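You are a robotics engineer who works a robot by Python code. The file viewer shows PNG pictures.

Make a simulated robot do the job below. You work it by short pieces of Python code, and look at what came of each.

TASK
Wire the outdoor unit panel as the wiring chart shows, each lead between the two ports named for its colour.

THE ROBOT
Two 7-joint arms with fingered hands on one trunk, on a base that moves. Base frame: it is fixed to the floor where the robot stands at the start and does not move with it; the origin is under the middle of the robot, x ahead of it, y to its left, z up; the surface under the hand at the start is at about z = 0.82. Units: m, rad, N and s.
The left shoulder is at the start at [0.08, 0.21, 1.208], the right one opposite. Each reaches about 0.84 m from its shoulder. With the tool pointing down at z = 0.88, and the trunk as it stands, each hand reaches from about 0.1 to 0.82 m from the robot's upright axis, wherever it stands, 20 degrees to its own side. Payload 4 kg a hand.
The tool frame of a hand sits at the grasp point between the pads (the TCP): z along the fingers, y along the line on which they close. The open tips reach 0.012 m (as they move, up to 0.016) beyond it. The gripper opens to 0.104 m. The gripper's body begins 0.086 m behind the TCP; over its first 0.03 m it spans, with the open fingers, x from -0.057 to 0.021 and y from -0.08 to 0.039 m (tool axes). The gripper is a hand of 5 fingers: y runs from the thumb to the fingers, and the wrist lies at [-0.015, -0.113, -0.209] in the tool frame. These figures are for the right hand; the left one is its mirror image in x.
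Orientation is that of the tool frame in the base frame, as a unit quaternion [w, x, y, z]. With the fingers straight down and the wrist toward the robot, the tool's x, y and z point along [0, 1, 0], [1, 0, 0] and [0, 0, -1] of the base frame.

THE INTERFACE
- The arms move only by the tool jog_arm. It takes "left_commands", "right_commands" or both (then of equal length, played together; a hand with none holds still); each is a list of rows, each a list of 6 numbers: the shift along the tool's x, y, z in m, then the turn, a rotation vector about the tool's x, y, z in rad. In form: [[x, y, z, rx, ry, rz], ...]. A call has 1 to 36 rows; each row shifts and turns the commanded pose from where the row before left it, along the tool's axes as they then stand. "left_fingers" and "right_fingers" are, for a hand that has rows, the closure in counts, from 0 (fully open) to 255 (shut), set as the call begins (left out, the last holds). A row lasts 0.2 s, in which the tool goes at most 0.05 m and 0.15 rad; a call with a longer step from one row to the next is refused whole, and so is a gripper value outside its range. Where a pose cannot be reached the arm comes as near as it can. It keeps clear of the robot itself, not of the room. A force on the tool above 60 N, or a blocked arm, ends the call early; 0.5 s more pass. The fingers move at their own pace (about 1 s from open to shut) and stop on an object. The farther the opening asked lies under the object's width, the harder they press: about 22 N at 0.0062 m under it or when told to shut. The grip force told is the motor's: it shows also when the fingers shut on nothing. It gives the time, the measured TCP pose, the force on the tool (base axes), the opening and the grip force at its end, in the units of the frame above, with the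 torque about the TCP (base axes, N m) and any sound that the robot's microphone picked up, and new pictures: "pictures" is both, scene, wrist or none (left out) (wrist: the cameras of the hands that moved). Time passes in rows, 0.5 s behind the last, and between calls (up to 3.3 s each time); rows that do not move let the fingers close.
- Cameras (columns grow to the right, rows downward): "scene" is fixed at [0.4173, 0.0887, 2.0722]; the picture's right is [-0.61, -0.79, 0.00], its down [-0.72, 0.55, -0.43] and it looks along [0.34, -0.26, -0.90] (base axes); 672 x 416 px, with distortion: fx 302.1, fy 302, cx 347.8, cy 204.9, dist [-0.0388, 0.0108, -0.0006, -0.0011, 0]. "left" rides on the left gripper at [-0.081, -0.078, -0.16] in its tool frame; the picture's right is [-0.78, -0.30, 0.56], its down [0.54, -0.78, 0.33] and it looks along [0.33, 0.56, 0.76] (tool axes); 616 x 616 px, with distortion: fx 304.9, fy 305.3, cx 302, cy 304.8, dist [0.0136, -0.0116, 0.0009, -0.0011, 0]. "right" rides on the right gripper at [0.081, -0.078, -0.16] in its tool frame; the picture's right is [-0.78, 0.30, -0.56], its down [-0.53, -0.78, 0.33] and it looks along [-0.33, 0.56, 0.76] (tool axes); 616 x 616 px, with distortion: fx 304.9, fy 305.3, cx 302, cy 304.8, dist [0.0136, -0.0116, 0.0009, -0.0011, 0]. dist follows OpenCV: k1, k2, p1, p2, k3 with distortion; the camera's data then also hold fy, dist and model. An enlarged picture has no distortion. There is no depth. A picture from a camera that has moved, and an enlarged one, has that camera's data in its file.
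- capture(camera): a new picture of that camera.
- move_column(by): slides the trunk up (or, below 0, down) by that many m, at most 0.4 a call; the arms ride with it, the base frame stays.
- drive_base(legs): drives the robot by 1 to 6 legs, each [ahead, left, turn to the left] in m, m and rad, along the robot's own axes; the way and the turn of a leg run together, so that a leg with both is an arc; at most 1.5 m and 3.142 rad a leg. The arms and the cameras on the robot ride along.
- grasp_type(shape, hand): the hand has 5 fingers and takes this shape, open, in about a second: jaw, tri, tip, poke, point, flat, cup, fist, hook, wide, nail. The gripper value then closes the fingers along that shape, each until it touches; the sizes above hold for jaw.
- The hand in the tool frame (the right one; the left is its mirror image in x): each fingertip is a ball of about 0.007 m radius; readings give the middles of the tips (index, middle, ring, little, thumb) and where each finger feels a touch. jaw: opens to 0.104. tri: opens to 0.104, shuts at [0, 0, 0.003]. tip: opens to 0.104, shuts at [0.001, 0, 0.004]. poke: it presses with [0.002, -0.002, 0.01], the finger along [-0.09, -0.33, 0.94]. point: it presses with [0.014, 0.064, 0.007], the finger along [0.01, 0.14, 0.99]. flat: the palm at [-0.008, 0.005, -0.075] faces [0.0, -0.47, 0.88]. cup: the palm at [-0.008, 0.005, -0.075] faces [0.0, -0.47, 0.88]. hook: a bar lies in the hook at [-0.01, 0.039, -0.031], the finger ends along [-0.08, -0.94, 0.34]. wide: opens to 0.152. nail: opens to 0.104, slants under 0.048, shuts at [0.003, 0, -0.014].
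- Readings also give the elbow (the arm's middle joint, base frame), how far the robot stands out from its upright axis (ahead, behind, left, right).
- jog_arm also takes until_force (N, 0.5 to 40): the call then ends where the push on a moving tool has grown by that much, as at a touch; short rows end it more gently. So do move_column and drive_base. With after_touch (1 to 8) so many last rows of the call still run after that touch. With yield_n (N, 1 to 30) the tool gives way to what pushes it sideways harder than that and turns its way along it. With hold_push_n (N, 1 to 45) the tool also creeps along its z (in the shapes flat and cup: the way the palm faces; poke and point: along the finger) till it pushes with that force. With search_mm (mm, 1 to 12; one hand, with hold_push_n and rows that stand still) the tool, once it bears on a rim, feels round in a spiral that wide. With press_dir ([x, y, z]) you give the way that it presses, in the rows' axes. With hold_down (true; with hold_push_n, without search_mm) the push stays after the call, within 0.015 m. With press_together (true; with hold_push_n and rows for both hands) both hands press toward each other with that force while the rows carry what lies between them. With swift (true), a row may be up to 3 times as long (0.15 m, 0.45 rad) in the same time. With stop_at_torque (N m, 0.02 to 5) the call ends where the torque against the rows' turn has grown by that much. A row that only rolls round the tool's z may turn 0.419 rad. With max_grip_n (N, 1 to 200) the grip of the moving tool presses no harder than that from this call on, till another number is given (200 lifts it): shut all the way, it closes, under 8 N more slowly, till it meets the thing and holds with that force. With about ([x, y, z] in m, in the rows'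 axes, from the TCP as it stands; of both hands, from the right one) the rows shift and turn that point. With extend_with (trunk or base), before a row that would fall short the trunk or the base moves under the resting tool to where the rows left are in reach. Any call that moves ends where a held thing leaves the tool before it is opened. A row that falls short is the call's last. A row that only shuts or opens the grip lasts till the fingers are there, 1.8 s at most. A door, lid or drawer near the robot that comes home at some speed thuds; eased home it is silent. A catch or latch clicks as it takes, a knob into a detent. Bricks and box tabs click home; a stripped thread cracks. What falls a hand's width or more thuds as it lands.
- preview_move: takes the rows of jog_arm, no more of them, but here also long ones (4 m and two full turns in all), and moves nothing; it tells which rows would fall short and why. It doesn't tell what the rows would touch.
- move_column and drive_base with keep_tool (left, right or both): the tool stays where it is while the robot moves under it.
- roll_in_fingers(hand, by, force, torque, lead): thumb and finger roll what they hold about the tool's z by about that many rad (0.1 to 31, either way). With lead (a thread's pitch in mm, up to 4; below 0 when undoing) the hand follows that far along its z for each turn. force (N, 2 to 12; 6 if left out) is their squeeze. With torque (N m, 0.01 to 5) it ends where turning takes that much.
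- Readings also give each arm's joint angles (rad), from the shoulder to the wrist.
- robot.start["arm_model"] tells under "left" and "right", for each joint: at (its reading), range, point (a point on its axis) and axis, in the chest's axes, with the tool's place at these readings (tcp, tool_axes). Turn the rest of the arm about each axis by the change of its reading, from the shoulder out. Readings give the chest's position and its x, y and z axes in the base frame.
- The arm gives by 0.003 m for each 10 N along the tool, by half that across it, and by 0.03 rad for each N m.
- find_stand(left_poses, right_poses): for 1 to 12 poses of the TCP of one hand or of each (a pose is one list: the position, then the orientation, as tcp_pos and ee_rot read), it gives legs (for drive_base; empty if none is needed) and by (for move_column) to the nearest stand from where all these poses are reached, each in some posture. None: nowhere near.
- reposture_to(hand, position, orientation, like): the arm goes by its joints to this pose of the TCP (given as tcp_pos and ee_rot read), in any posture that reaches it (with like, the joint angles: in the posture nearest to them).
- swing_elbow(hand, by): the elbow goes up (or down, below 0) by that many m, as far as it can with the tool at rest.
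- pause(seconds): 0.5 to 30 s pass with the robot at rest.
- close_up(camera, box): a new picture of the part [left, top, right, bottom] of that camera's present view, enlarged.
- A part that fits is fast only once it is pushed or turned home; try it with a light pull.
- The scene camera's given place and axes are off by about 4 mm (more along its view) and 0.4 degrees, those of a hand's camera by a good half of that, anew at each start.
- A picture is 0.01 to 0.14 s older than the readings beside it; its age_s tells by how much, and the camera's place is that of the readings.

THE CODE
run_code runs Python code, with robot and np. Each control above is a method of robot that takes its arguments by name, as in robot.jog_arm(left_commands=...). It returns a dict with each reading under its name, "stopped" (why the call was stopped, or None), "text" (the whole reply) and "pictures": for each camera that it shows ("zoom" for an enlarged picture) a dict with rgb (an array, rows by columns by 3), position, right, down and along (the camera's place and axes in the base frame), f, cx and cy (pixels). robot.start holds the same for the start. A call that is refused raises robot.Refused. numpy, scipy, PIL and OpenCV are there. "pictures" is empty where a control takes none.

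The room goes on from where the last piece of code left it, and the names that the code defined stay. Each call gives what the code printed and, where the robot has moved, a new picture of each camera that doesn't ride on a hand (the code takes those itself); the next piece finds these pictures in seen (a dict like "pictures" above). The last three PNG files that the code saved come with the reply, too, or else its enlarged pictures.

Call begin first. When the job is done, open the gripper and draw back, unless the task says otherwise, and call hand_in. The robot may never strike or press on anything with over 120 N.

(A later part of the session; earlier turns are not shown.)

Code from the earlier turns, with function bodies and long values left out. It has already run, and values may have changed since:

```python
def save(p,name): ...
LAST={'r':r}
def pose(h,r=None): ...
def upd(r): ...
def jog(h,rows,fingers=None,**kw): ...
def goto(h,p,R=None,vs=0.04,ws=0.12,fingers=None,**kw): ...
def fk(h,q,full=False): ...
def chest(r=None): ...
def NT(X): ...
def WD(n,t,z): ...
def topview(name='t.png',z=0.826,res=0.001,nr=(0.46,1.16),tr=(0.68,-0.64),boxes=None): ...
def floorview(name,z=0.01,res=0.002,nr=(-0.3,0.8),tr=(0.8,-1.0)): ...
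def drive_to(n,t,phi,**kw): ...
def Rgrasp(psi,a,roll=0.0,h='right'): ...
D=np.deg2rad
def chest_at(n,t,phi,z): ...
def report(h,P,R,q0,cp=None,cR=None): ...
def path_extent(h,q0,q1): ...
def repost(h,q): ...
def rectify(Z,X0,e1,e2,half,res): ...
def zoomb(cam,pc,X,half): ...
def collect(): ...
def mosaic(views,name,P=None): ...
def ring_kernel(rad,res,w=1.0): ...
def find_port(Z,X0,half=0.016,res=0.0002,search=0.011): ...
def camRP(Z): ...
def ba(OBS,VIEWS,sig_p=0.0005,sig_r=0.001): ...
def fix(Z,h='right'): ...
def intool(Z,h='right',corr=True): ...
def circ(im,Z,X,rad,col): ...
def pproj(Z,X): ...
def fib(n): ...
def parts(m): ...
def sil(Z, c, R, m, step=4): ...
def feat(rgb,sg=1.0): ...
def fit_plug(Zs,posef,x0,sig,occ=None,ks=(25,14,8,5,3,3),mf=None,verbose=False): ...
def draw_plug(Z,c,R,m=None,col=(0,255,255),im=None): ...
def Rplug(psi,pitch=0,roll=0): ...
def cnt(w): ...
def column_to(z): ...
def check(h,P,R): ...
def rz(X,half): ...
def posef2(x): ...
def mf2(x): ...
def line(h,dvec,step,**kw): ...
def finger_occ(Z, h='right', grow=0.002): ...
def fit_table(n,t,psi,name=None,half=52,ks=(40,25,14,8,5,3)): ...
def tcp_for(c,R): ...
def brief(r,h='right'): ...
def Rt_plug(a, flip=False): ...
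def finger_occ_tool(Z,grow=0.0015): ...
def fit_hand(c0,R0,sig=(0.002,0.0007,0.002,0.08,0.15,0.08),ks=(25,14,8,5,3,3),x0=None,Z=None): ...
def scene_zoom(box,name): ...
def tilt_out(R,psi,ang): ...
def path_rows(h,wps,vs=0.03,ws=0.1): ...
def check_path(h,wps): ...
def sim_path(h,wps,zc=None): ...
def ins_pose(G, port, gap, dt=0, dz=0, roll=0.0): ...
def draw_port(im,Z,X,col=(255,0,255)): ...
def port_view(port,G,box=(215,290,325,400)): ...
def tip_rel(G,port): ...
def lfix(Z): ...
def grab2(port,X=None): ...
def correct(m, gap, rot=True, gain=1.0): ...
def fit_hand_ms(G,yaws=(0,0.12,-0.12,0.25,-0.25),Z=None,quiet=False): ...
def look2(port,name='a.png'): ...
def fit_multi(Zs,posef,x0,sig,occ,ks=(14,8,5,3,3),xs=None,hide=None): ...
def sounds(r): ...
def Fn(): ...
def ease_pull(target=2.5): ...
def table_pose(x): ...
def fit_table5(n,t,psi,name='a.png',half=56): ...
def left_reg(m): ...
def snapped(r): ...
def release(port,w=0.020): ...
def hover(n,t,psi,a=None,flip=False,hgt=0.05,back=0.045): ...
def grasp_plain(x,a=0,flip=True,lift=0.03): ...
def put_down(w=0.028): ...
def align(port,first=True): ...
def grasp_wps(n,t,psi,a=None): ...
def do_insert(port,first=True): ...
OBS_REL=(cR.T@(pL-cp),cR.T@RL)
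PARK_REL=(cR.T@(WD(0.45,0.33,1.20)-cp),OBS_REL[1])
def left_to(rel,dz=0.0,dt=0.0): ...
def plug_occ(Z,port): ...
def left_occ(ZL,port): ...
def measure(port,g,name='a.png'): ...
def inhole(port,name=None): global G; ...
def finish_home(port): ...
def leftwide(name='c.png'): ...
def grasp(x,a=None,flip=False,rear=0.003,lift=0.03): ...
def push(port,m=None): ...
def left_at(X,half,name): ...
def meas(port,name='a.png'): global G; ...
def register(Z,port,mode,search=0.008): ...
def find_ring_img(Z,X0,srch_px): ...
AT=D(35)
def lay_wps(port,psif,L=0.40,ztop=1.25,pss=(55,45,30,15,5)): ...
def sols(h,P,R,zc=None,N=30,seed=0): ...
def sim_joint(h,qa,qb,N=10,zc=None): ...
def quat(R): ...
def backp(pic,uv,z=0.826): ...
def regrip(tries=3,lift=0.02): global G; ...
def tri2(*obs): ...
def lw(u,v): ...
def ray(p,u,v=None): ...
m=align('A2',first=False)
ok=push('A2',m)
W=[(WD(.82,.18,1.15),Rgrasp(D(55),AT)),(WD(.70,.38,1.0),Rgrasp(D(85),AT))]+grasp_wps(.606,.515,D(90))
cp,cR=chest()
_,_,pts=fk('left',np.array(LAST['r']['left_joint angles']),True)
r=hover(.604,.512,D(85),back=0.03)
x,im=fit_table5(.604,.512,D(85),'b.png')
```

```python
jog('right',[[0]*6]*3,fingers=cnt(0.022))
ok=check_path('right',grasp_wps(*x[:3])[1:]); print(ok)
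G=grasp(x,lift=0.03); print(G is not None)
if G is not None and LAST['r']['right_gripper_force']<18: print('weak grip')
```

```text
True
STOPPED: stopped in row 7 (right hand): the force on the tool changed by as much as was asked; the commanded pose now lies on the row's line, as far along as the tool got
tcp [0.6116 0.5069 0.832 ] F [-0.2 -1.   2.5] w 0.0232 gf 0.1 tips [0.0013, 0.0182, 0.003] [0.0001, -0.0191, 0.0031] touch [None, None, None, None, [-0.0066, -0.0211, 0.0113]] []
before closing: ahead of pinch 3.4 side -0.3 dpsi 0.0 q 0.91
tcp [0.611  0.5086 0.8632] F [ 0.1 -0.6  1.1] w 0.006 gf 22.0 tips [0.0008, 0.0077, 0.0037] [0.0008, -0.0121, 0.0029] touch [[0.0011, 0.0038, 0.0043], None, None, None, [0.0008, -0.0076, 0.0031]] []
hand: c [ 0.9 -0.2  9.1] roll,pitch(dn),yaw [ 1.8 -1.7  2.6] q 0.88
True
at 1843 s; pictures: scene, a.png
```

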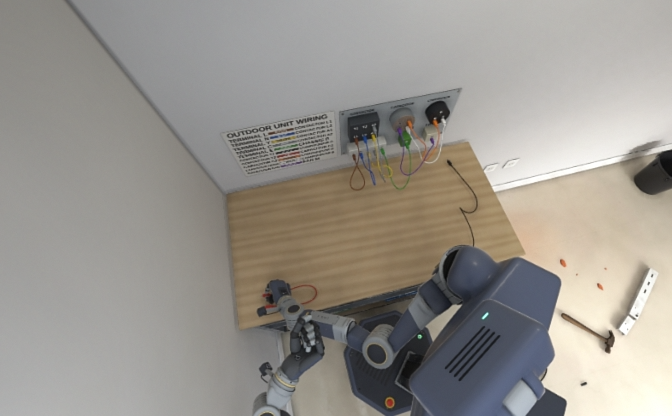

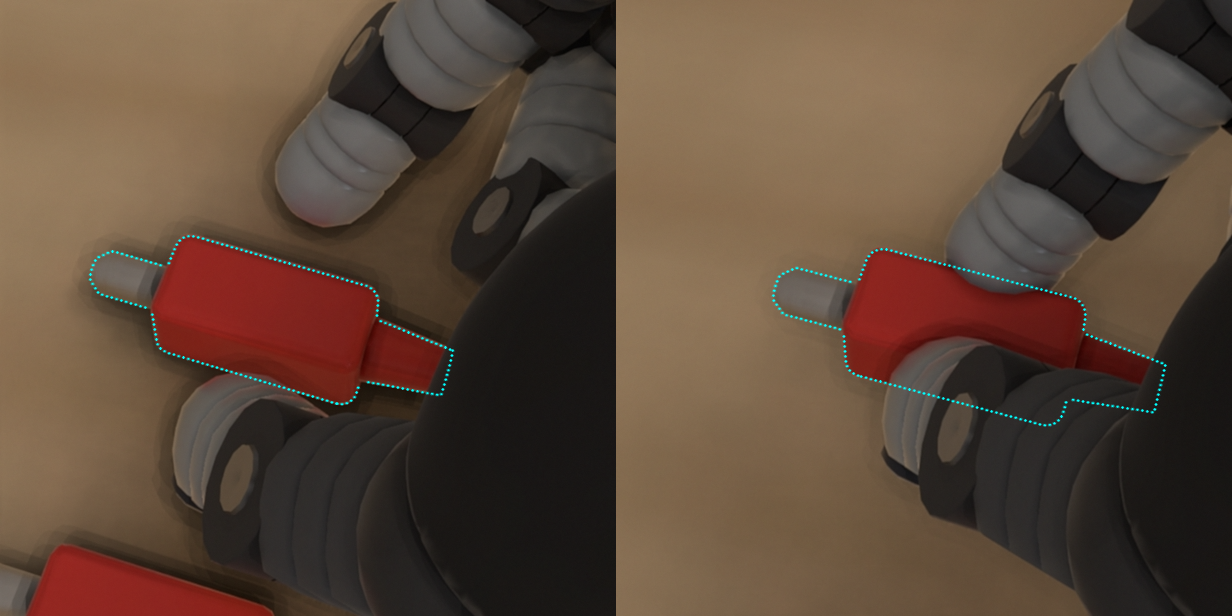

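```python
W0=[(WD(.66,.46,.95),Rgrasp(D(80),AT)),(WD(.76,.42,1.06),Rgrasp(D(72),AT)),(WD(.88,.39,1.19),Rgrasp(D(68),AT)),(WD(.97,.38,1.28),Rgrasp(D(68),AT)),(WD(1.03,.37,1.27),Rgrasp(D(68),AT))]
sim_path('right',W0)
if check_path('right',W0):
    r=jog('right',path_rows('right',W0,0.02,0.1)); brief(r); print(r['right_joint angles'],NT(r['right_elbow']).round(2)); r=upd(robot.pause(seconds=2.0))
    save(robot.capture(camera='right')['pictures']['right'],'b.png')
```

```text
[-1.26  0.98  1.6   1.23 -1.41 -0.56  1.39] 0.0 0.0 [0.3  0.16 1.16] [0.53 0.35 1.11]
[-1.06  1.19  1.52  1.39 -1.34 -0.71  1.07] 0.0 0.0 [0.34 0.21 1.22] [0.61 0.33 1.22]
[-0.7   1.49  1.37  1.23 -1.44 -0.87  0.88] 0.0 0.0 [0.44 0.25 1.3 ] [0.73 0.31 1.35]
[-0.36  1.68  1.3   0.83 -1.52 -0.99  0.92] 0.0 0.0 [0.54 0.23 1.36] [0.82 0.3  1.44]
[-0.12  1.69  1.31  0.52 -1.52 -0.95  1.01] 0.0 0.0 [0.6  0.2  1.36] [0.88 0.29 1.43]
tcp [1.0294 0.3677 1.27  ] F [-0.7 -0.9 -1.1] w 0.006 gf 22.1 tips [0.0008, 0.0077, 0.0037] [0.0001, -0.0116, 0.0022] touch [[0.0007, 0.0058, 0.0039], None, None, None, [0.0001, -0.0063, 0.0029]] []
[-0.152, 1.721, 1.436, 0.581, -1.62, -0.915, 0.97] [0.59 0.2  1.37]
at 1853 s; pictures: scene, b.png
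```

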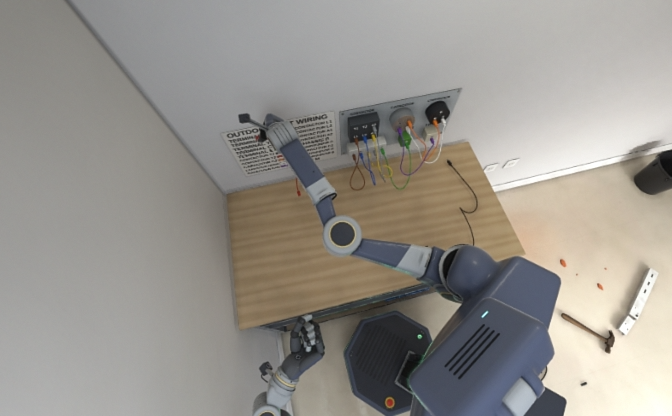

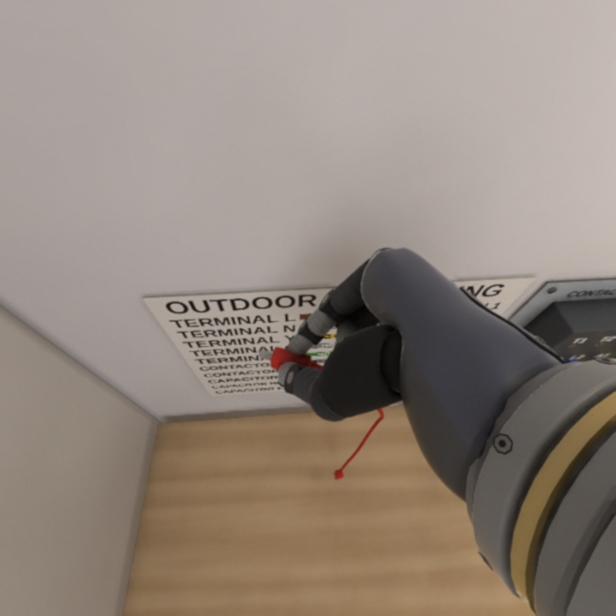

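```python
W=[(WD(1.04,.34,1.19),Rgrasp(D(62),AT)),(WD(1.05,.26,1.13),Rgrasp(D(48),AT)),(WD(1.05,.17,1.12),Rgrasp(D(28),AT)),(WD(1.04,.08,1.135),Rgrasp(D(10),AT)),(WD(1.035,-.011,1.13),Rgrasp(0,AT))]
sim_path('right',W)
if check_path('right',W):
    r=jog('right',path_rows('right',W[:3],0.012,0.08)); brief(r)
    save(robot.capture(camera='right')['pictures']['right'],'a.png')
    r=upd(robot.move_column(by=1.29-chest()[0][2],keep_tool='right')); print(chest()[0][2],r['right_joint angles'],NT(r['right_elbow']).round(2))
    r=jog('right',path_rows('right',W[3:],0.012,0.08)); brief(r)
    left_to(OBS_REL,dz=0.06)
    P=robot.capture(camera='left')['pictures']['left']; save(np.rot90(P['rgb'],2).copy(),'b.png')
    scene_zoom([290,120,400,220],'c.png')
```

```text
[-0.17  1.57  1.45  0.66 -1.62 -0.8   1.06] 0.0 0.0 [0.59 0.21 1.33] [0.88 0.28 1.35]
[-0.2   1.43  1.44  0.83 -1.65 -0.75  1.23] 0.0 0.0 [0.58 0.21 1.29] [0.88 0.24 1.29]
[-0.18  1.36  1.36  0.92 -1.78 -0.89  1.55] 0.0 0.0 [0.58 0.2  1.27] [0.88 0.21 1.28]
[-0.13  1.36  1.31  0.98 -1.87 -1.04  1.73] 0.0 0.0 [0.59 0.19 1.26] [0.89 0.17 1.3 ]
[-0.04  1.34  1.33  1.06 -1.88 -1.05  1.74] 0.0 0.0 [0.61 0.18 1.26] [0.9  0.1  1.29]
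tcp [1.0512 0.1685 1.1203] F [ 0.6 -0.5  0.4] w 0.006 gf 22.4 tips [0.0019, 0.0077, 0.004] [0.001, -0.0127, 0.0021] touch [[0.0016, 0.0049, 0.0041], None, None, None, [0.0009, -0.007, 0.003]] []
1.2918 [-0.197, 1.443, 1.354, 0.949, -1.808, -0.925, 1.496] [0.58 0.21 1.25]
tcp [ 1.0329 -0.012   1.1272] F [ 0.3 -0.7  0.4] w 0.006 gf 22.3 tips [0.0019, 0.0077, 0.004] [0.0019, -0.0113, 0.002] touch [[0.0015, 0.0051, 0.0039], None, None, None, [0.0001, -0.0068, 0.0024]] []
left at [0.807 0.309 1.224] elbow [0.32 0.41 1.14] [-0.103, 1.068, -0.852, 0.761, -0.632, 0.951, -0.84]
at 1869 s; pictures: scene, a.png, b.png, c.png
```

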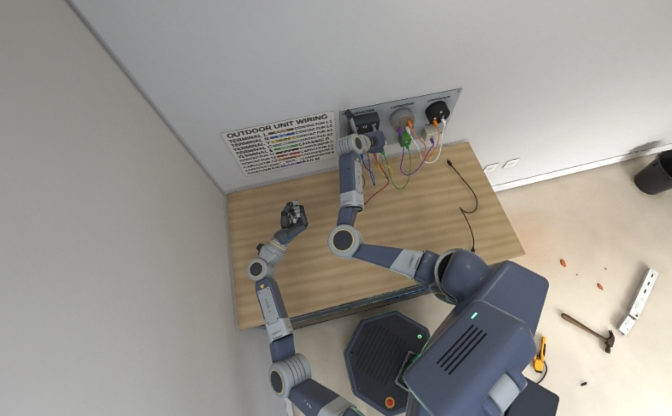

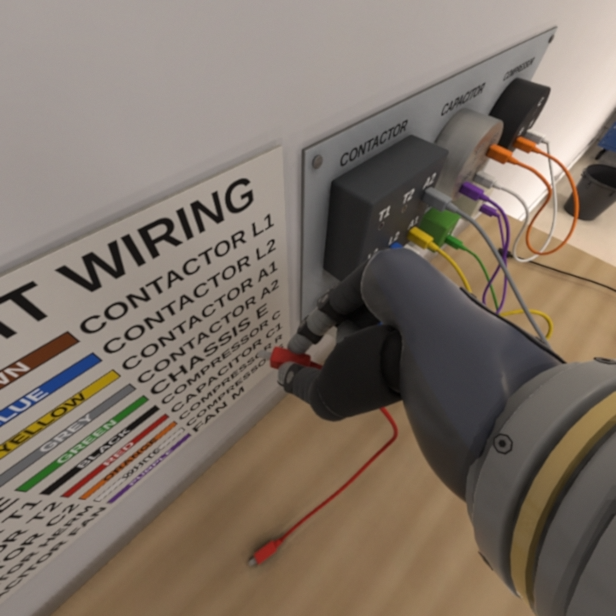

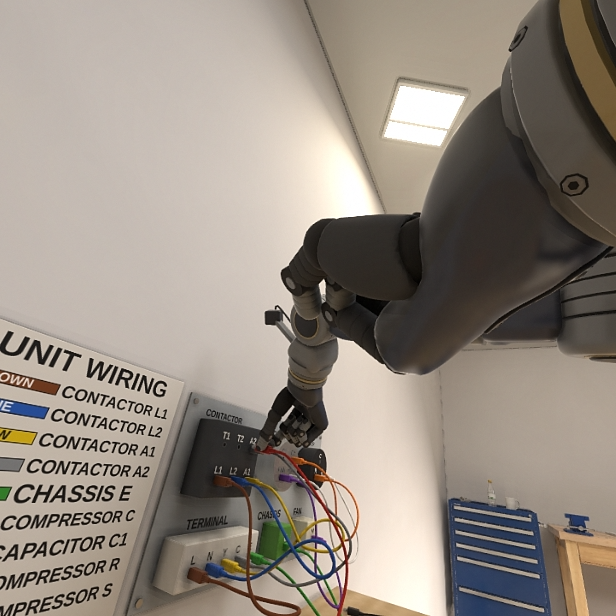

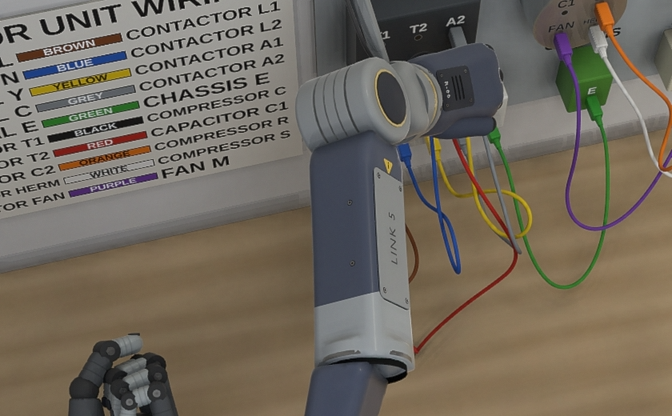

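```python
pc=robot.capture(camera='right')['pictures']['right']; save(pc,'a.png')
leftwide('b.png')
```

```text
at 1869 s; pictures: a.png, b.png
```

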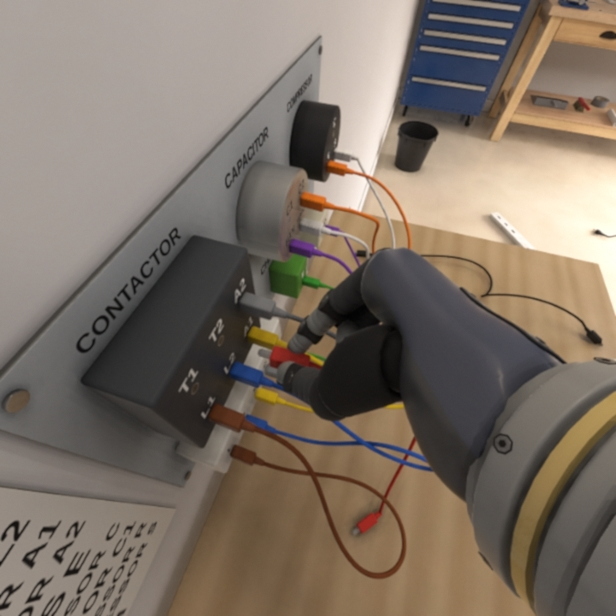

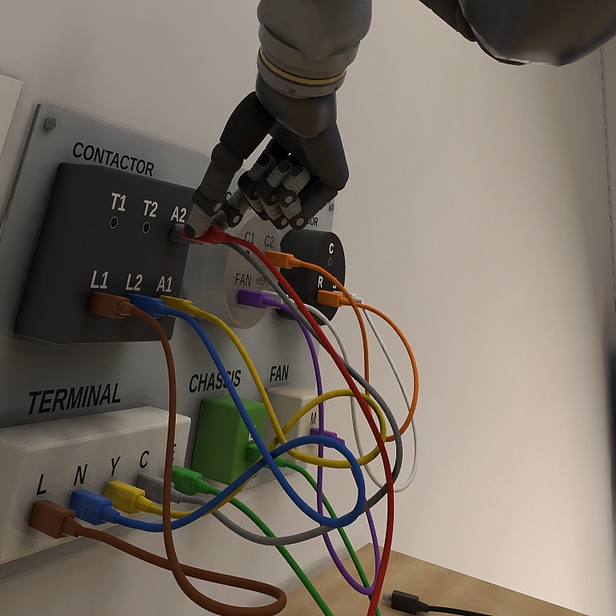

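```python
print(backp(pc,(353,533)),backp(pc,(368,522)),backp(pc,(381,511)))
Zr=rz(WD(*backp(pc,(368,522))),60); save(Zr,'a.png')
Zs=robot.close_up(camera='scene',box=[290,120,400,220])['pictures']['zoom']
print(backp(Zs,(416,352)), backp(Zs,(470,300)))
```

```text
[0.9364 0.0544 0.826 ] [0.9203 0.0377 0.826 ] [0.9061 0.0211 0.826 ]
[0.9009 0.0281 0.826 ] [ 0.9482 -0.048   0.826 ]
at 1869 s; pictures: a.png
```

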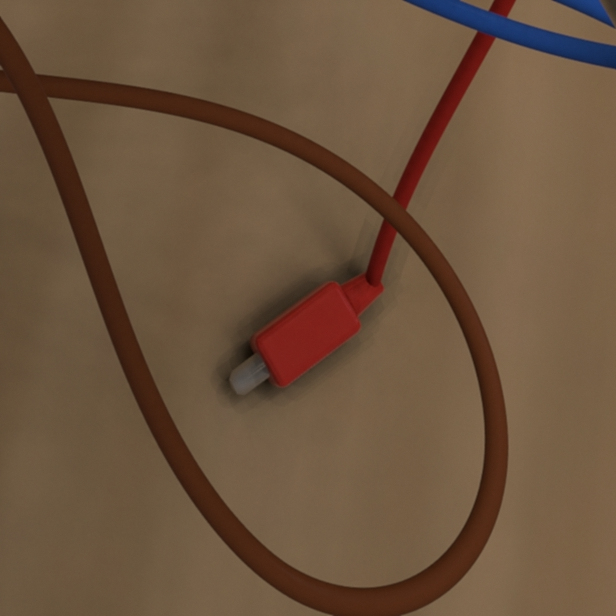

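```python
left_to(PARK_REL)
r=upd(robot.move_column(by=1.38-chest()[0][2],keep_tool='right'))
W=[(WD(.92,-.015,1.15),Rgrasp(D(5),AT)),(WD(.84,0.0,1.20),Rgrasp(D(30),AT)),(WD(.81,.08,1.26),Rgrasp(D(50),AT))]
sim_path('right',W)
if check_path('right',W):
    r=jog('right',path_rows('right',W[:1],0.012,0.08),until_force=3); brief(r)
    save(robot.capture(camera='right')['pictures']['right'],'a.png')
    r=upd(robot.swing_elbow(hand='right',by=-0.08)); print(r['right_joint angles'],NT(r['right_elbow']).round(2))
    r=jog('right',path_rows('right',W[1:],0.012,0.08),until_force=3); brief(r); print(r['right_joint angles'],NT(r['right_elbow']).round(2))
    save(robot.capture(camera='right')['pictures']['right'],'b.png')
```

```text
left at [0.449 0.33  1.243] elbow [0.03 0.36 1.03] [1.395, 0.538, -1.408, 2.032, -0.901, 1.241, -0.316]
[-0.43  1.25  1.52  1.64 -1.68 -0.88  1.43] 0.0 0.0 [0.51 0.22 1.28] [0.78 0.09 1.31]
[-0.6   1.16  1.42  2.14 -1.06 -1.08  0.57] 0.0 0.0 [0.46 0.22 1.26] [0.67 0.03 1.36]
[-0.69  1.3   1.21  2.2  -1.08 -1.29  0.28] 0.0 0.0 [0.44 0.24 1.29] [0.64 0.05 1.42]
tcp [ 0.9198 -0.0152  1.1508] F [-0.5  0.6  0.2] w 0.006 gf 22.0 tips [0.0019, 0.0081, 0.0043] [0.0017, -0.0119, 0.0023] touch [[0.0027, 0.0047, 0.0036], None, None, None, [0.0013, -0.0066, 0.0025]] []
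[-0.377, 1.002, 1.253, 1.653, -1.438, -1.138, 1.433] [0.51 0.18 1.21]
tcp [0.809  0.0794 1.2606] F [-0.1 -0.7 -1.1] w 0.0059 gf 22.0 tips [0.0019, 0.0081, 0.0043] [0.0017, -0.0119, 0.0023] touch [[0.0013, 0.0053, 0.0042], None, None, None, [0.0011, -0.0069, 0.0031]] []
[-0.607, 1.117, 1.077, 2.217, -0.998, -1.468, 0.38] [0.46 0.21 1.24]
at 1892 s; pictures: scene, a.png, b.png
```

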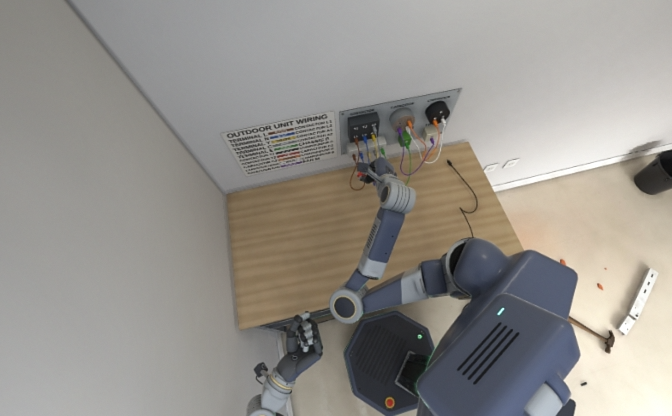

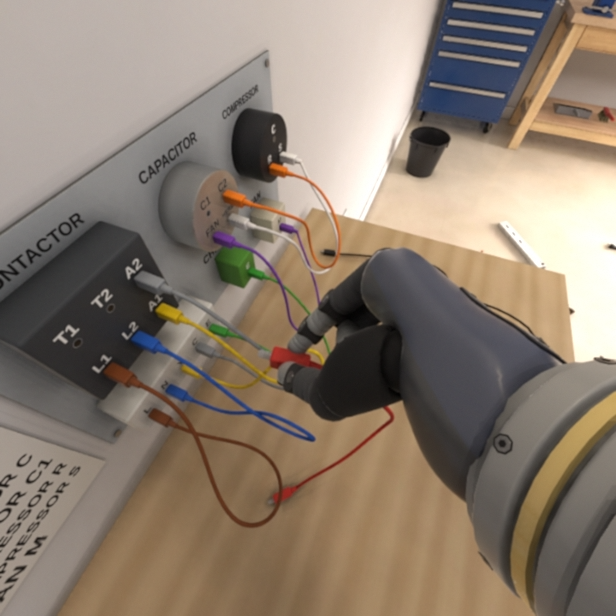

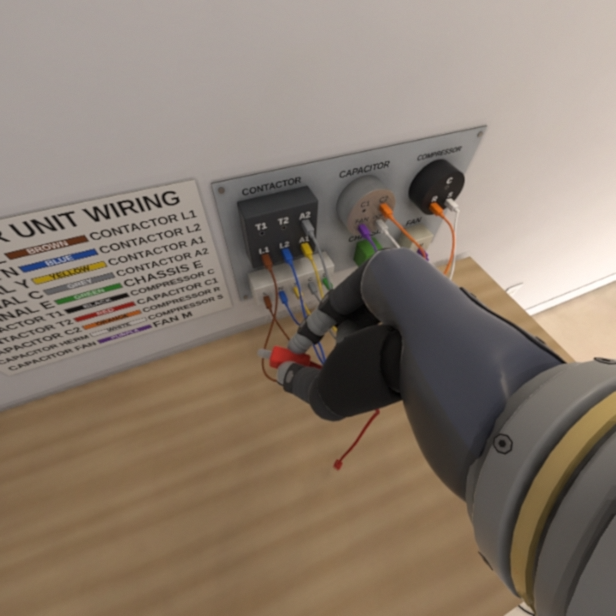

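```python
W=[(WD(.83,.25,1.27),Rgrasp(D(55),AT)),(WD(.84,.42,1.25),Rgrasp(D(55),AT)),(WD(.84,.39,1.17),Rgrasp(D(48),AT)),(WD(.84,.30,1.07),Rgrasp(D(25),AT)),(WD(.83,.15,.96),Rgrasp(D(0),AT)),(WD(.81,-.02,.87),Rgrasp(D(-25),AT))]
sim_path('right',W)
if check_path('right',W):
    r=jog('right',path_rows('right',W[:2],0.025,0.1)); r=upd(robot.pause(seconds=1.5))
    r=jog('right',path_rows('right',W[2:],0.015,0.1)); brief(r); print(r['right_joint angles'],NT(r['right_elbow']).round(2))
    put_down(0.028)
    r=goto('right',WD(.76,-.03,1.0),Rgrasp(D(30),D(20))); print(r['right_joint angles'],NT(r['right_elbow']).round(2))
    pc=robot.capture(camera='right')['pictures']['right']; save(pc,'b.png')
```

```text
[-0.74  1.14  0.95  1.77 -1.17 -1.36  0.86] 0.0 0.0 [0.43 0.22 1.25] [0.66 0.21 1.43]
[-0.66  1.25  0.82  1.09 -1.34 -1.28  1.43] 0.0 0.0 [0.45 0.23 1.27] [0.67 0.38 1.41]
[-0.69  1.07  0.87  1.14 -1.36 -1.24  1.61] 0.0 0.0 [0.44 0.21 1.23] [0.67 0.37 1.33]
[-0.7   0.88  0.94  1.11 -1.46 -1.35  2.06] 0.0 0.0 [0.43 0.17 1.18] [0.67 0.35 1.23]
[-0.67  0.65  1.11  1.12 -1.44 -1.41  2.43] 0.0 0.0 [0.43 0.12 1.14] [0.7  0.26 1.12]
[-0.48  0.49  1.26  1.03 -1.38 -1.36  2.69] 0.0 0.0 [0.45 0.08 1.11] [0.74 0.14 1.03]
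tcp [ 0.8062 -0.0203  0.8703] F [-0.3 -0.1  0.2] w 0.0059 gf 21.7 tips [0.0019, 0.0081, 0.0043] [0.001, -0.0128, 0.0015] touch [[0.0005, 0.0045, 0.0037], None, None, None, [0.0005, -0.0072, 0.0033]] []
[-0.522, 0.499, 1.316, 1.066, -1.391, -1.358, 2.677] [0.45 0.09 1.12]
STOPPED: stopped in row 8 (right hand): the force on the tool changed by as much as was asked; the commanded pose now lies on the row's line, as far along as the tool got
tcp [ 0.8061 -0.02    0.8331] F [-0.8 -0.4  0.3] w 0.0059 gf 21.7 tips [0.0019, 0.0081, 0.0043] [0.002, -0.0115, 0.0023] touch [[0.0026, 0.0042, 0.0041], None, None, None, [0.0034, -0.0078, 0.003]] []
[-1.491, 0.38, 2.182, 2.03, -0.735, -1.201, 1.189] [0.34 0.03 1.1 ]
at 1918 s; pictures: scene, b.png
```

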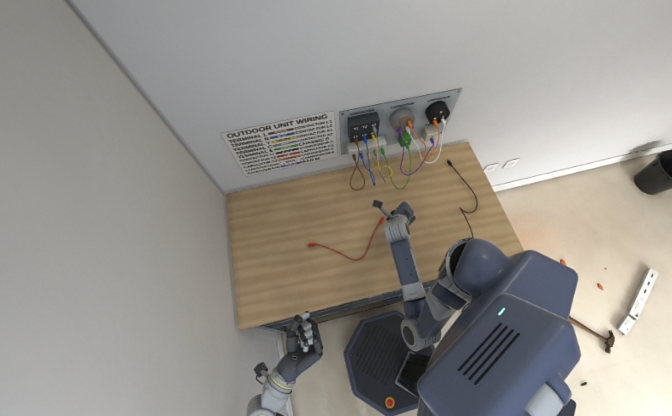

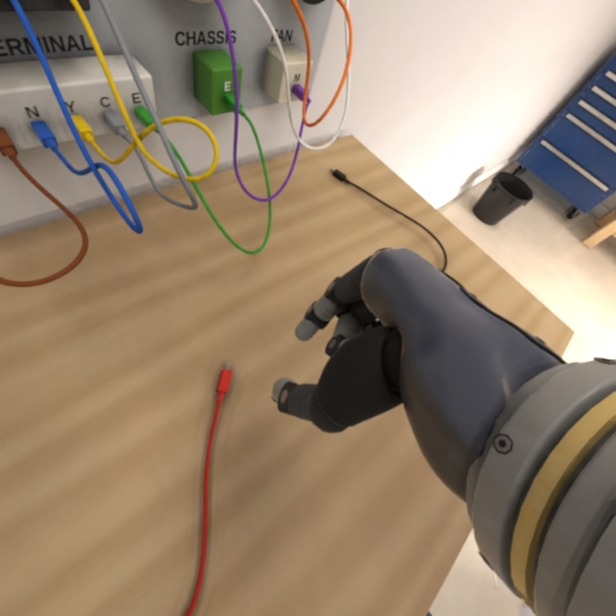

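```python
o=topview('t.png',nr=(0.6,0.95),tr=(0.45,-0.1),res=0.0006)
Sx=seen['scene']; b=backp(Sx,(312,244.5)); print(b)
```

```text
[0.7731 0.2972 0.826 ]
at 1918 s; pictures: t.png
```

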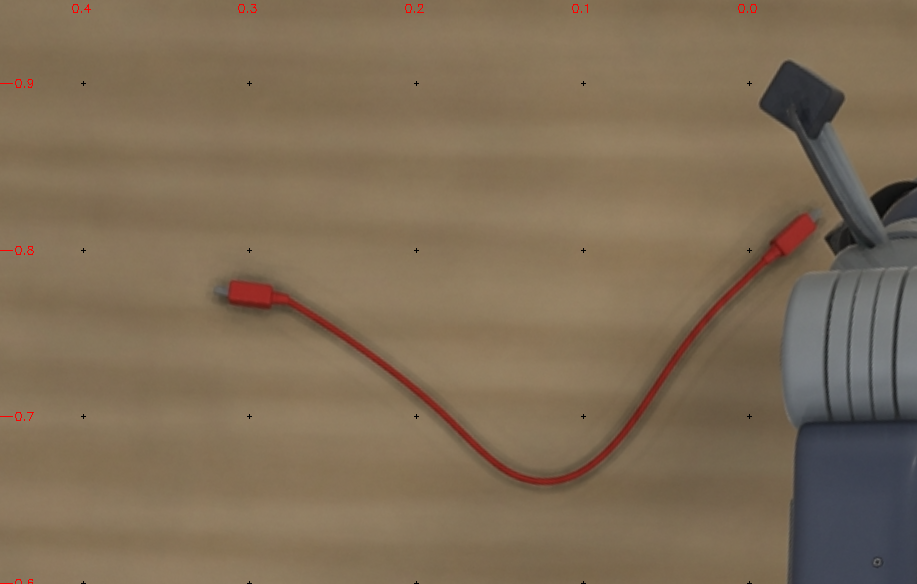

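```python
r=goto('right',WD(.77,.20,.98),Rgrasp(D(70),AT)); print(r['right_joint angles'])
r=upd(robot.move_column(by=1.34-chest()[0][2],keep_tool='right'))
r=hover(.778,.302,D(84),back=0.03)
x,im=fit_table5(.778,.302,D(84),'b.png'); print(x)
G=grasp(x,lift=0.025); print(G is not None)
if G is not None and LAST['r']['right_gripper_force']<18: print(regrip())
```

```text
[-1.571, 0.375, 1.955, 1.796, -0.408, -0.784, 0.942]
q [-1.192, 0.237, 1.473, 1.466, -0.223, -0.637, 0.843] elbow [0.39 0.   1.05]
flat fit [0.7803 0.3041] 82.3 q 0.95 | free [0.7802 0.304 ] [82.2 -0.5 -0.8] q 0.95
[0.7803 0.3041 1.4368]
STOPPED: stopped in row 8 (right hand): the force on the tool changed by as much as was asked; the commanded pose now lies on the row's line, as far along as the tool got
tcp [0.7822 0.2993 0.832 ] F [0.1 0.7 1.3] w 0.0266 gf 0.0 tips [0.0004, 0.0195, 0.0043] [-0.0004, -0.0211, 0.0026] touch [None, None, None, None, [-0.0059, -0.0227, 0.0108]] []
before closing: ahead of pinch -0.3 side -1.7 dpsi 0.1 q 0.85
STOPPED: stopped in row 7 (right hand): the force on the tool changed by as much as was asked; the commanded pose now lies on the row's line, as far along as the tool got
tcp [0.7816 0.2958 0.8327] F [0.1 0.3 0.8] w 0.0275 gf 0.2 tips [0.0004, 0.0195, 0.0043] [-0.0001, -0.0209, 0.0033] touch None []
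before closing: ahead of pinch 3.1 side -3.0 dpsi -0.1 q 0.83
tcp [0.7795 0.296  0.8591] F [0.5 0.3 0.1] w 0.0071 gf 22.1 tips [0.0013, 0.0076, 0.0039] [-0.0001, -0.011, 0.0025] touch [[0.0011, 0.004, 0.0024], None, None, None, [-0.0001, -0.0084, 0.0023]] []
hand: c [-0.6 -0.1 10.3] roll,pitch(dn),yaw [-1.7  0.5  6.8] q 0.88
True
at 1937 s; pictures: scene, b.png, a.png
```

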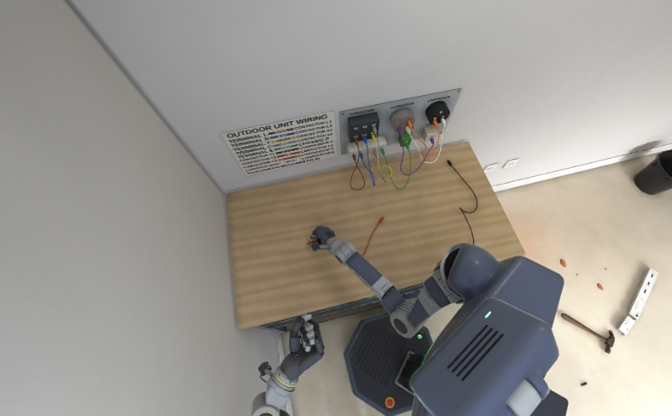

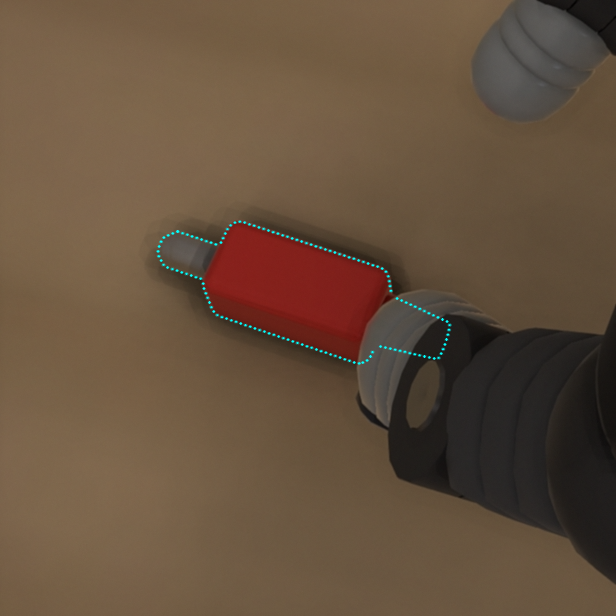

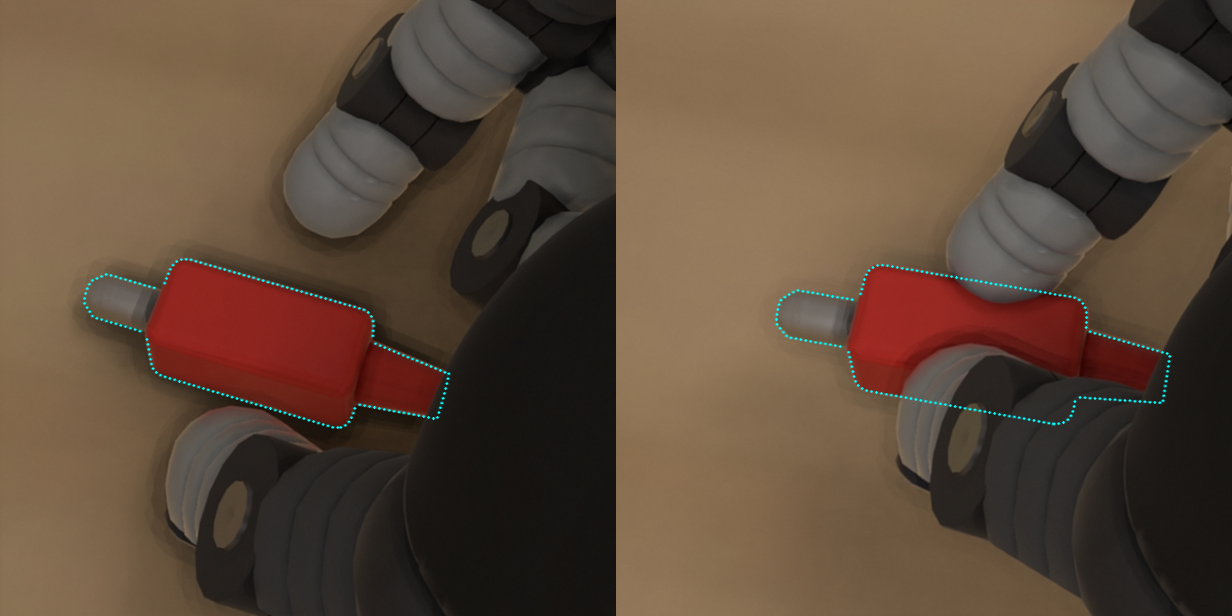

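```python
def pinch_h():
    r=LAST['r']; ti,tt=np.array(r['right_fingertips'][0]),np.array(r['right_fingertips'][4]); mid=(ti+tt)/2
    c=G[0]+np.array([-.33,.56,.76])*(mid[1]-G[0][1])/0.56
    return round(float((mid-c)@G[1][:,2])*1000,1), round(float((c-mid)@G[1][:,0])*1000,1)
print('height above axis, ahead',pinch_h())
def regrip(tries=3,lift=0.02,bo=0.0005):
    global G
    for k in range(tries):
        p,R=pose('right')
        if p[2]>0.839: r=goto('right',[p[0],p[1],0.837],R,vs=0.01)
        r=line('right',[0,0,-0.008],0.001,until_force=2.0)
        r=line('right',[0,0,0.0008],0.001)
        r=jog('right',[[0]*6]*4,fingers=cnt(0.028)); 
        r=line('right',[0,0,0.002],0.002)
        r=line('right',[0,0,-0.008],0.001,until_force=2.5)
        if bo+0.0003*k>0: r=line('right',[0,0,bo+0.0003*k],0.001)
        brief(r)
        r=jog('right',[[0]*6]*5,fingers=255); brief(r)
        if r['right_gripper_force']>18:
            r=line('right',[0,0,lift],0.008); r=upd(robot.pause(seconds=0.6)); brief(r)
            if r['right_gripper_force']>18: break
    g,im,qq=fit_hand_ms(G); save(im,'a.png'); G=g
    return LAST['r']['right_gripper_force']>18
print(regrip(bo=0.0002)); print('height above axis, ahead',pinch_h())
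```

```text
height above axis, ahead (4.2, 2.7)
STOPPED: stopped in row 6 (right hand): the force on the tool changed by as much as was asked; the commanded pose now lies on the row's line, as far along as the tool got
STOPPED: stopped in row 6 (right hand): the force on the tool changed by as much as was asked; the commanded pose now lies on the row's line, as far along as the tool got
tcp [0.7824 0.2961 0.8326] F [0.4 0.3 0.7] w 0.0292 gf 0.1 tips [-0.0004, 0.0205, 0.0039] [-0.0001, -0.0227, 0.0025] touch [None, None, None, None, [-0.005, -0.0229, 0.011]] []
tcp [0.7825 0.296  0.8328] F [ 0.1  0.6 -0.2] w 0.0089 gf 21.5 tips [0.0009, 0.0069, 0.0035] [0.0006, -0.0126, 0.002] touch [[0.0002, 0.0034, 0.0031], None, None, None, [0.0007, -0.0077, 0.0013]] []
tcp [0.7809 0.297  0.8521] F [-0.3 -0.7 -0.2] w 0.0076 gf 21.7 tips [0.0009, 0.0069, 0.0035] [0.0006, -0.0126, 0.002] touch [[0.0013, 0.0035, 0.0029], None, None, None, [-0.0002, -0.008, 0.0015]] []
hand: c [ 0.5 -0.6  9. ] roll,pitch(dn),yaw [-1.1  0.5  4.8] q 0.87
True
height above axis, ahead (1.9, 2.7)
at 1948 s; pictures: scene, a.png
```

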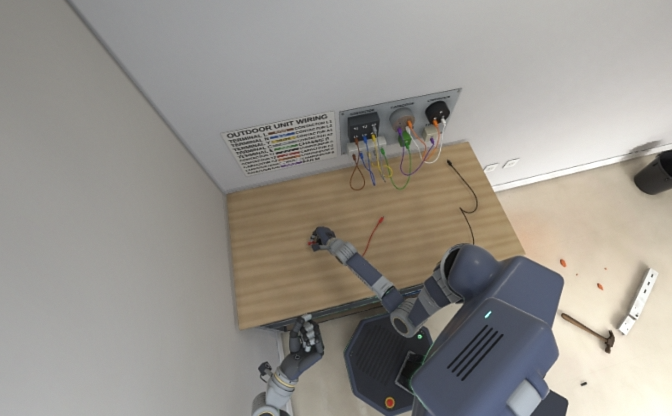

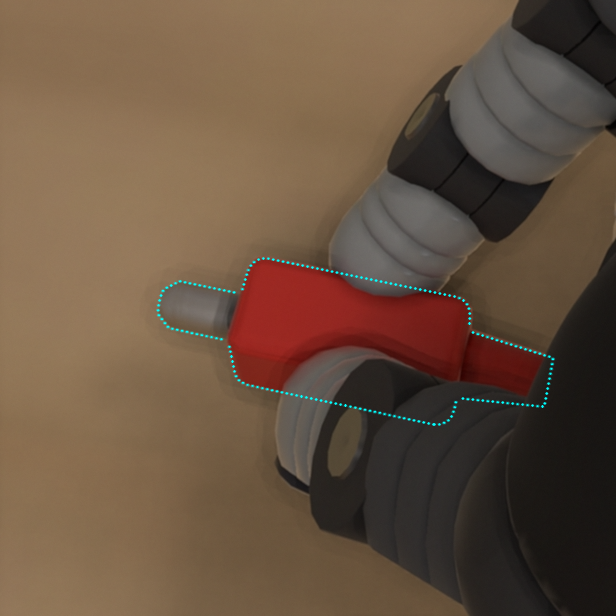

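```python
BACKOFF=0.0004
W0=[(WD(.78,.28,.95),Rgrasp(D(72),AT)),(WD(.80,.26,1.07),Rgrasp(D(62),AT)),(WD(.85,.28,1.20),Rgrasp(D(60),AT)),(WD(.94,.35,1.28),Rgrasp(D(62),AT)),(WD(1.03,.39,1.27),Rgrasp(D(68),AT))]
sim_path('right',W0)
if check_path('right',W0):
    r=jog('right',path_rows('right',W0,0.02,0.1)); brief(r); print(r['right_joint angles'],NT(r['right_elbow']).round(2)); r=upd(robot.pause(seconds=2.0))
    save(robot.capture(camera='right')['pictures']['right'],'b.png')
```

```text
[-1.18  0.51  1.52  1.6  -0.61 -0.77  0.99] 0.0 0.0 [0.36 0.07 1.08] [0.63 0.19 1.11]
[-1.02  0.79  1.35  1.8  -0.88 -1.03  0.94] 0.0 0.0 [0.36 0.15 1.13] [0.64 0.2  1.23]
[-0.74  1.18  1.08  1.66 -1.13 -1.2   0.81] 0.0 0.0 [0.42 0.22 1.22] [0.69 0.22 1.36]
[-0.42  1.47  0.96  1.07 -1.25 -1.19  0.97] 0.0 0.0 [0.52 0.23 1.3 ] [0.78 0.29 1.44]
[-0.05  1.62  0.97  0.39 -1.24 -1.    1.15] 0.0 0.0 [0.62 0.18 1.34] [0.88 0.31 1.43]
tcp [1.0309 0.3882 1.2711] F [ 1.2 -0.5 -0.5] w 0.0074 gf 22.4 tips [0.0013, 0.0077, 0.0048] [0.0015, -0.0111, 0.0017] touch [[0.0006, 0.0038, 0.0032], None, None, None, [0.0007, -0.0087, 0.0015]] []
[-0.07, 1.6, 0.911, 0.454, -1.168, -1.031, 1.115] [0.62 0.19 1.33]
at 1957 s; pictures: scene, b.png
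```

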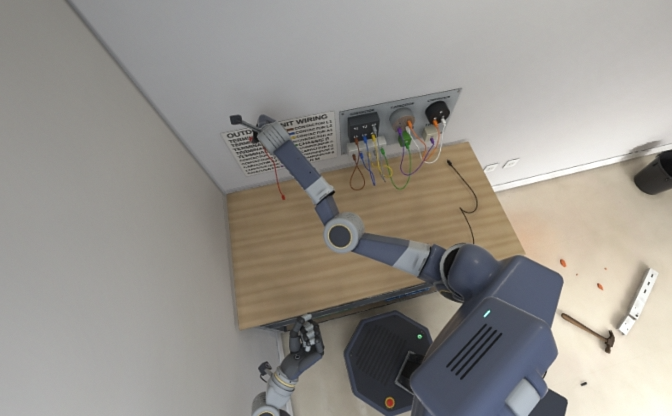

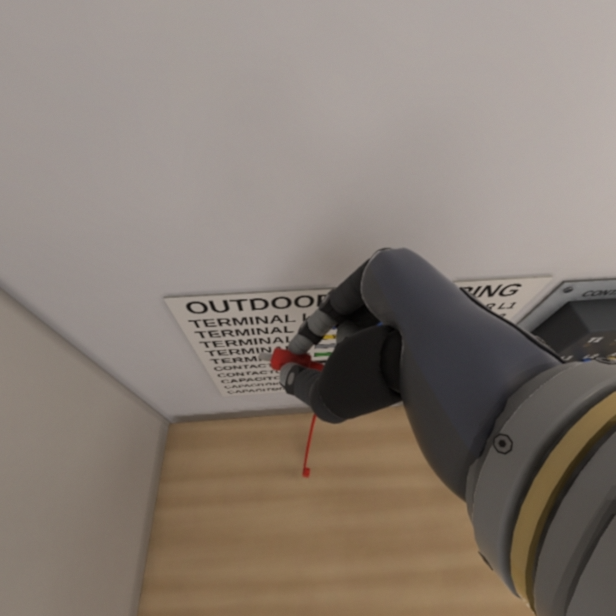

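```python
W=[(WD(1.04,.35,1.19),Rgrasp(D(60),AT)),(WD(1.055,.27,1.11),Rgrasp(D(42),AT)),(WD(1.06,.17,1.09),Rgrasp(D(20),AT)),(WD(1.055,.09,1.125),Rgrasp(D(5),AT)),(WD(1.05,.03,1.135),Rgrasp(0,AT)),(WD(1.045,-.011,1.128),Rgrasp(0,AT))]
sim_path('right',W)
if check_path('right',W):
    r=jog('right',path_rows('right',W[:3],0.012,0.08)); brief(r)
    save(robot.capture(camera='right')['pictures']['right'],'a.png')
    r=upd(robot.move_column(by=1.29-chest()[0][2],keep_tool='right')); print(chest()[0][2],r['right_joint angles'],NT(r['right_elbow']).round(2))
    r=jog('right',path_rows('right',W[3:],0.010,0.08),until_force=3); brief(r)
    pc=robot.capture(camera='right')['pictures']['right']; save(pc,'b.png')
    left_to(OBS_REL,dz=0.06)
    leftwide('c.png')
```

```text
[-0.1   1.41  0.92  0.59 -1.2  -0.96  1.22] 0.0 0.0 [0.6  0.19 1.28] [0.88 0.29 1.35]
[-0.08  1.23  0.88  0.66 -1.33 -0.97  1.56] 0.0 0.0 [0.6  0.17 1.23] [0.88 0.27 1.27]
[-0.01  1.18  0.85  0.69 -1.47 -1.13  1.87] 0.0 0.0 [0.61 0.16 1.21] [0.9  0.23 1.25]
[ 0.04  1.22  0.85  0.76 -1.54 -1.3   1.93] 0.0 0.0 [0.62 0.15 1.22] [0.91 0.19 1.29]
[ 0.08  1.2   0.88  0.88 -1.53 -1.31  1.86] 0.0 0.0 [0.63 0.14 1.22] [0.92 0.14 1.3 ]
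[ 0.09  1.15  0.91  1.   -1.49 -1.25  1.75] 0.0 0.0 [0.63 0.13 1.2 ] [0.91 0.1  1.29]
tcp [1.061  0.1693 1.0899] F [ 0.7 -0.8  0. ] w 0.0077 gf 21.5 tips [0.0013, 0.0077, 0.0048] [0.0006, -0.0117, 0.0017] touch [[0.0009, 0.0039, 0.0028], None, None, None, [0.0004, -0.008, 0.0014]] []
1.2923 [-0.052, 1.251, 0.897, 0.768, -1.504, -1.175, 1.761] [0.61 0.17 1.19]
tcp [ 1.0459 -0.0119  1.1249] F [-0.3  0.1  0.2] w 0.0069 gf 22.2 tips [0.0013, 0.0077, 0.0048] [0.0006, -0.0131, 0.0021] touch [[0.0012, 0.0032, 0.0033], None, None, None, [0.0011, -0.0083, 0.0031]] []
left at [0.808 0.313 1.222] elbow [0.32 0.42 1.13] [-0.103, 1.07, -0.846, 0.754, -0.635, 0.956, -0.838]
at 1978 s; pictures: scene, a.png, b.png, c.png
```

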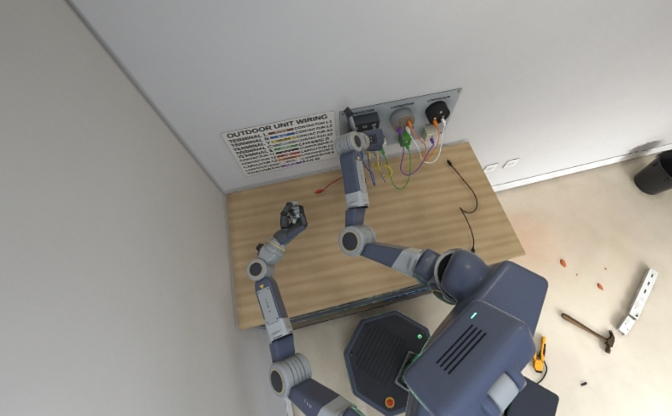

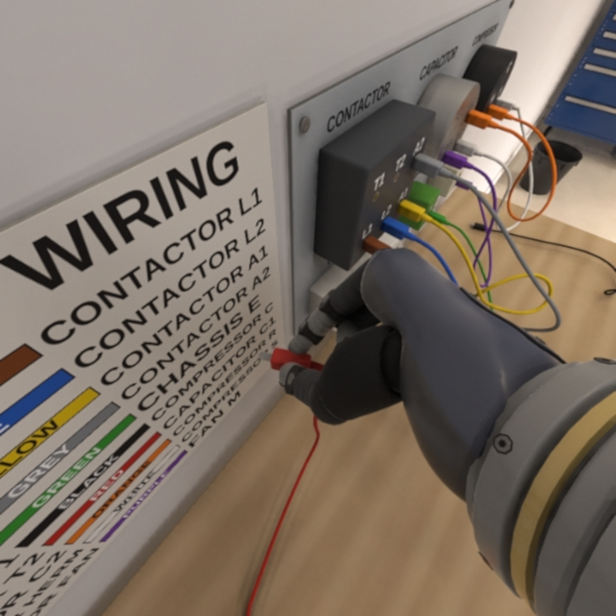

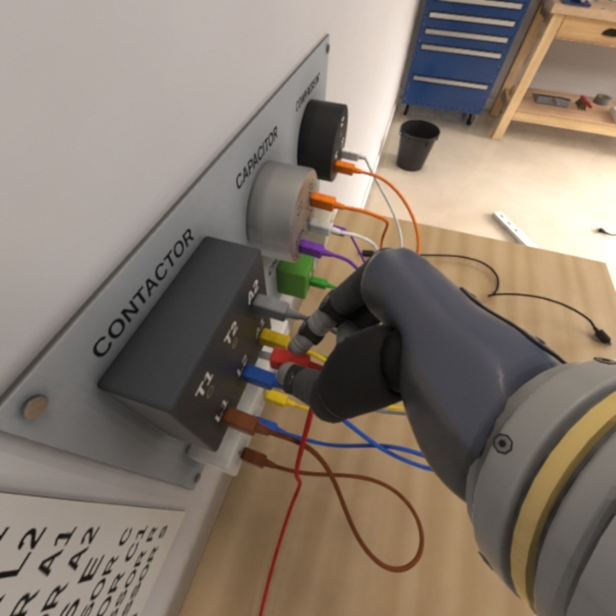

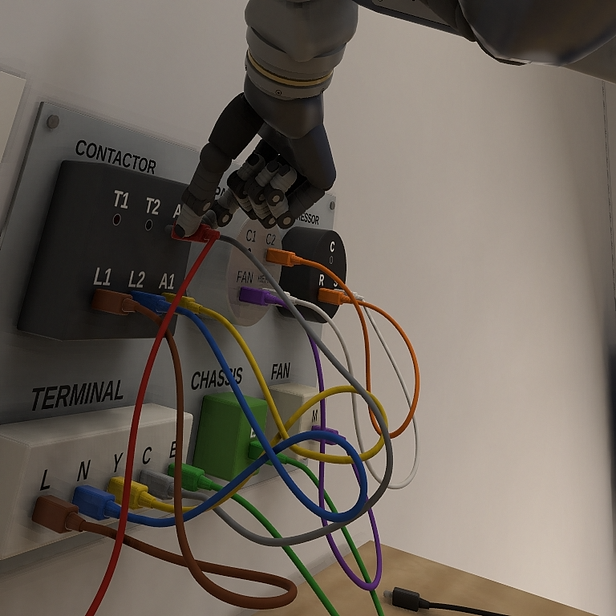

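```python
m=align('T2')
if m is not None: save(m['im'],'b.png')
```

```text
T2 tip n,t,z [-17.5   0.2  -0.5] yaw,pitch [-1.6  1.3] q 0.70 ringR 1.00/0.3 ringL 1.00/1.6 c_tool [ 1.3 -0.4  9.2]
T2 tip n,t,z [-7.9  1.1  2.2] yaw,pitch [-0.6 -0.2] q 0.77 ringR 0.92/0.8 ringL 1.00/0.0 c_tool [ 2.3 -1.6  6.6]
T2 tip n,t,z [-5.5  2.6 -1.1] yaw,pitch [ 8.4 -1.2] q 0.69 ringR 0.75/0.6 ringL 0.99/0.1 c_tool [ 1.3 -1.2  6.4]
T2 tip n,t,z [-3.5 -0.6  0.6] yaw,pitch [-1.4  0.3] q 0.79 ringR 0.99/0.8 ringL 0.98/0.0 c_tool [ 2.  -2.   5.9]
T2 tip n,t,z [-4.8 -0.9 -0.1] yaw,pitch [-1.6  0.3] q 0.79 ringR 0.96/0.1 ringL 1.00/0.1 c_tool [ 2.  -1.7  6.5]
at 1990 s; pictures: scene, a.png
```

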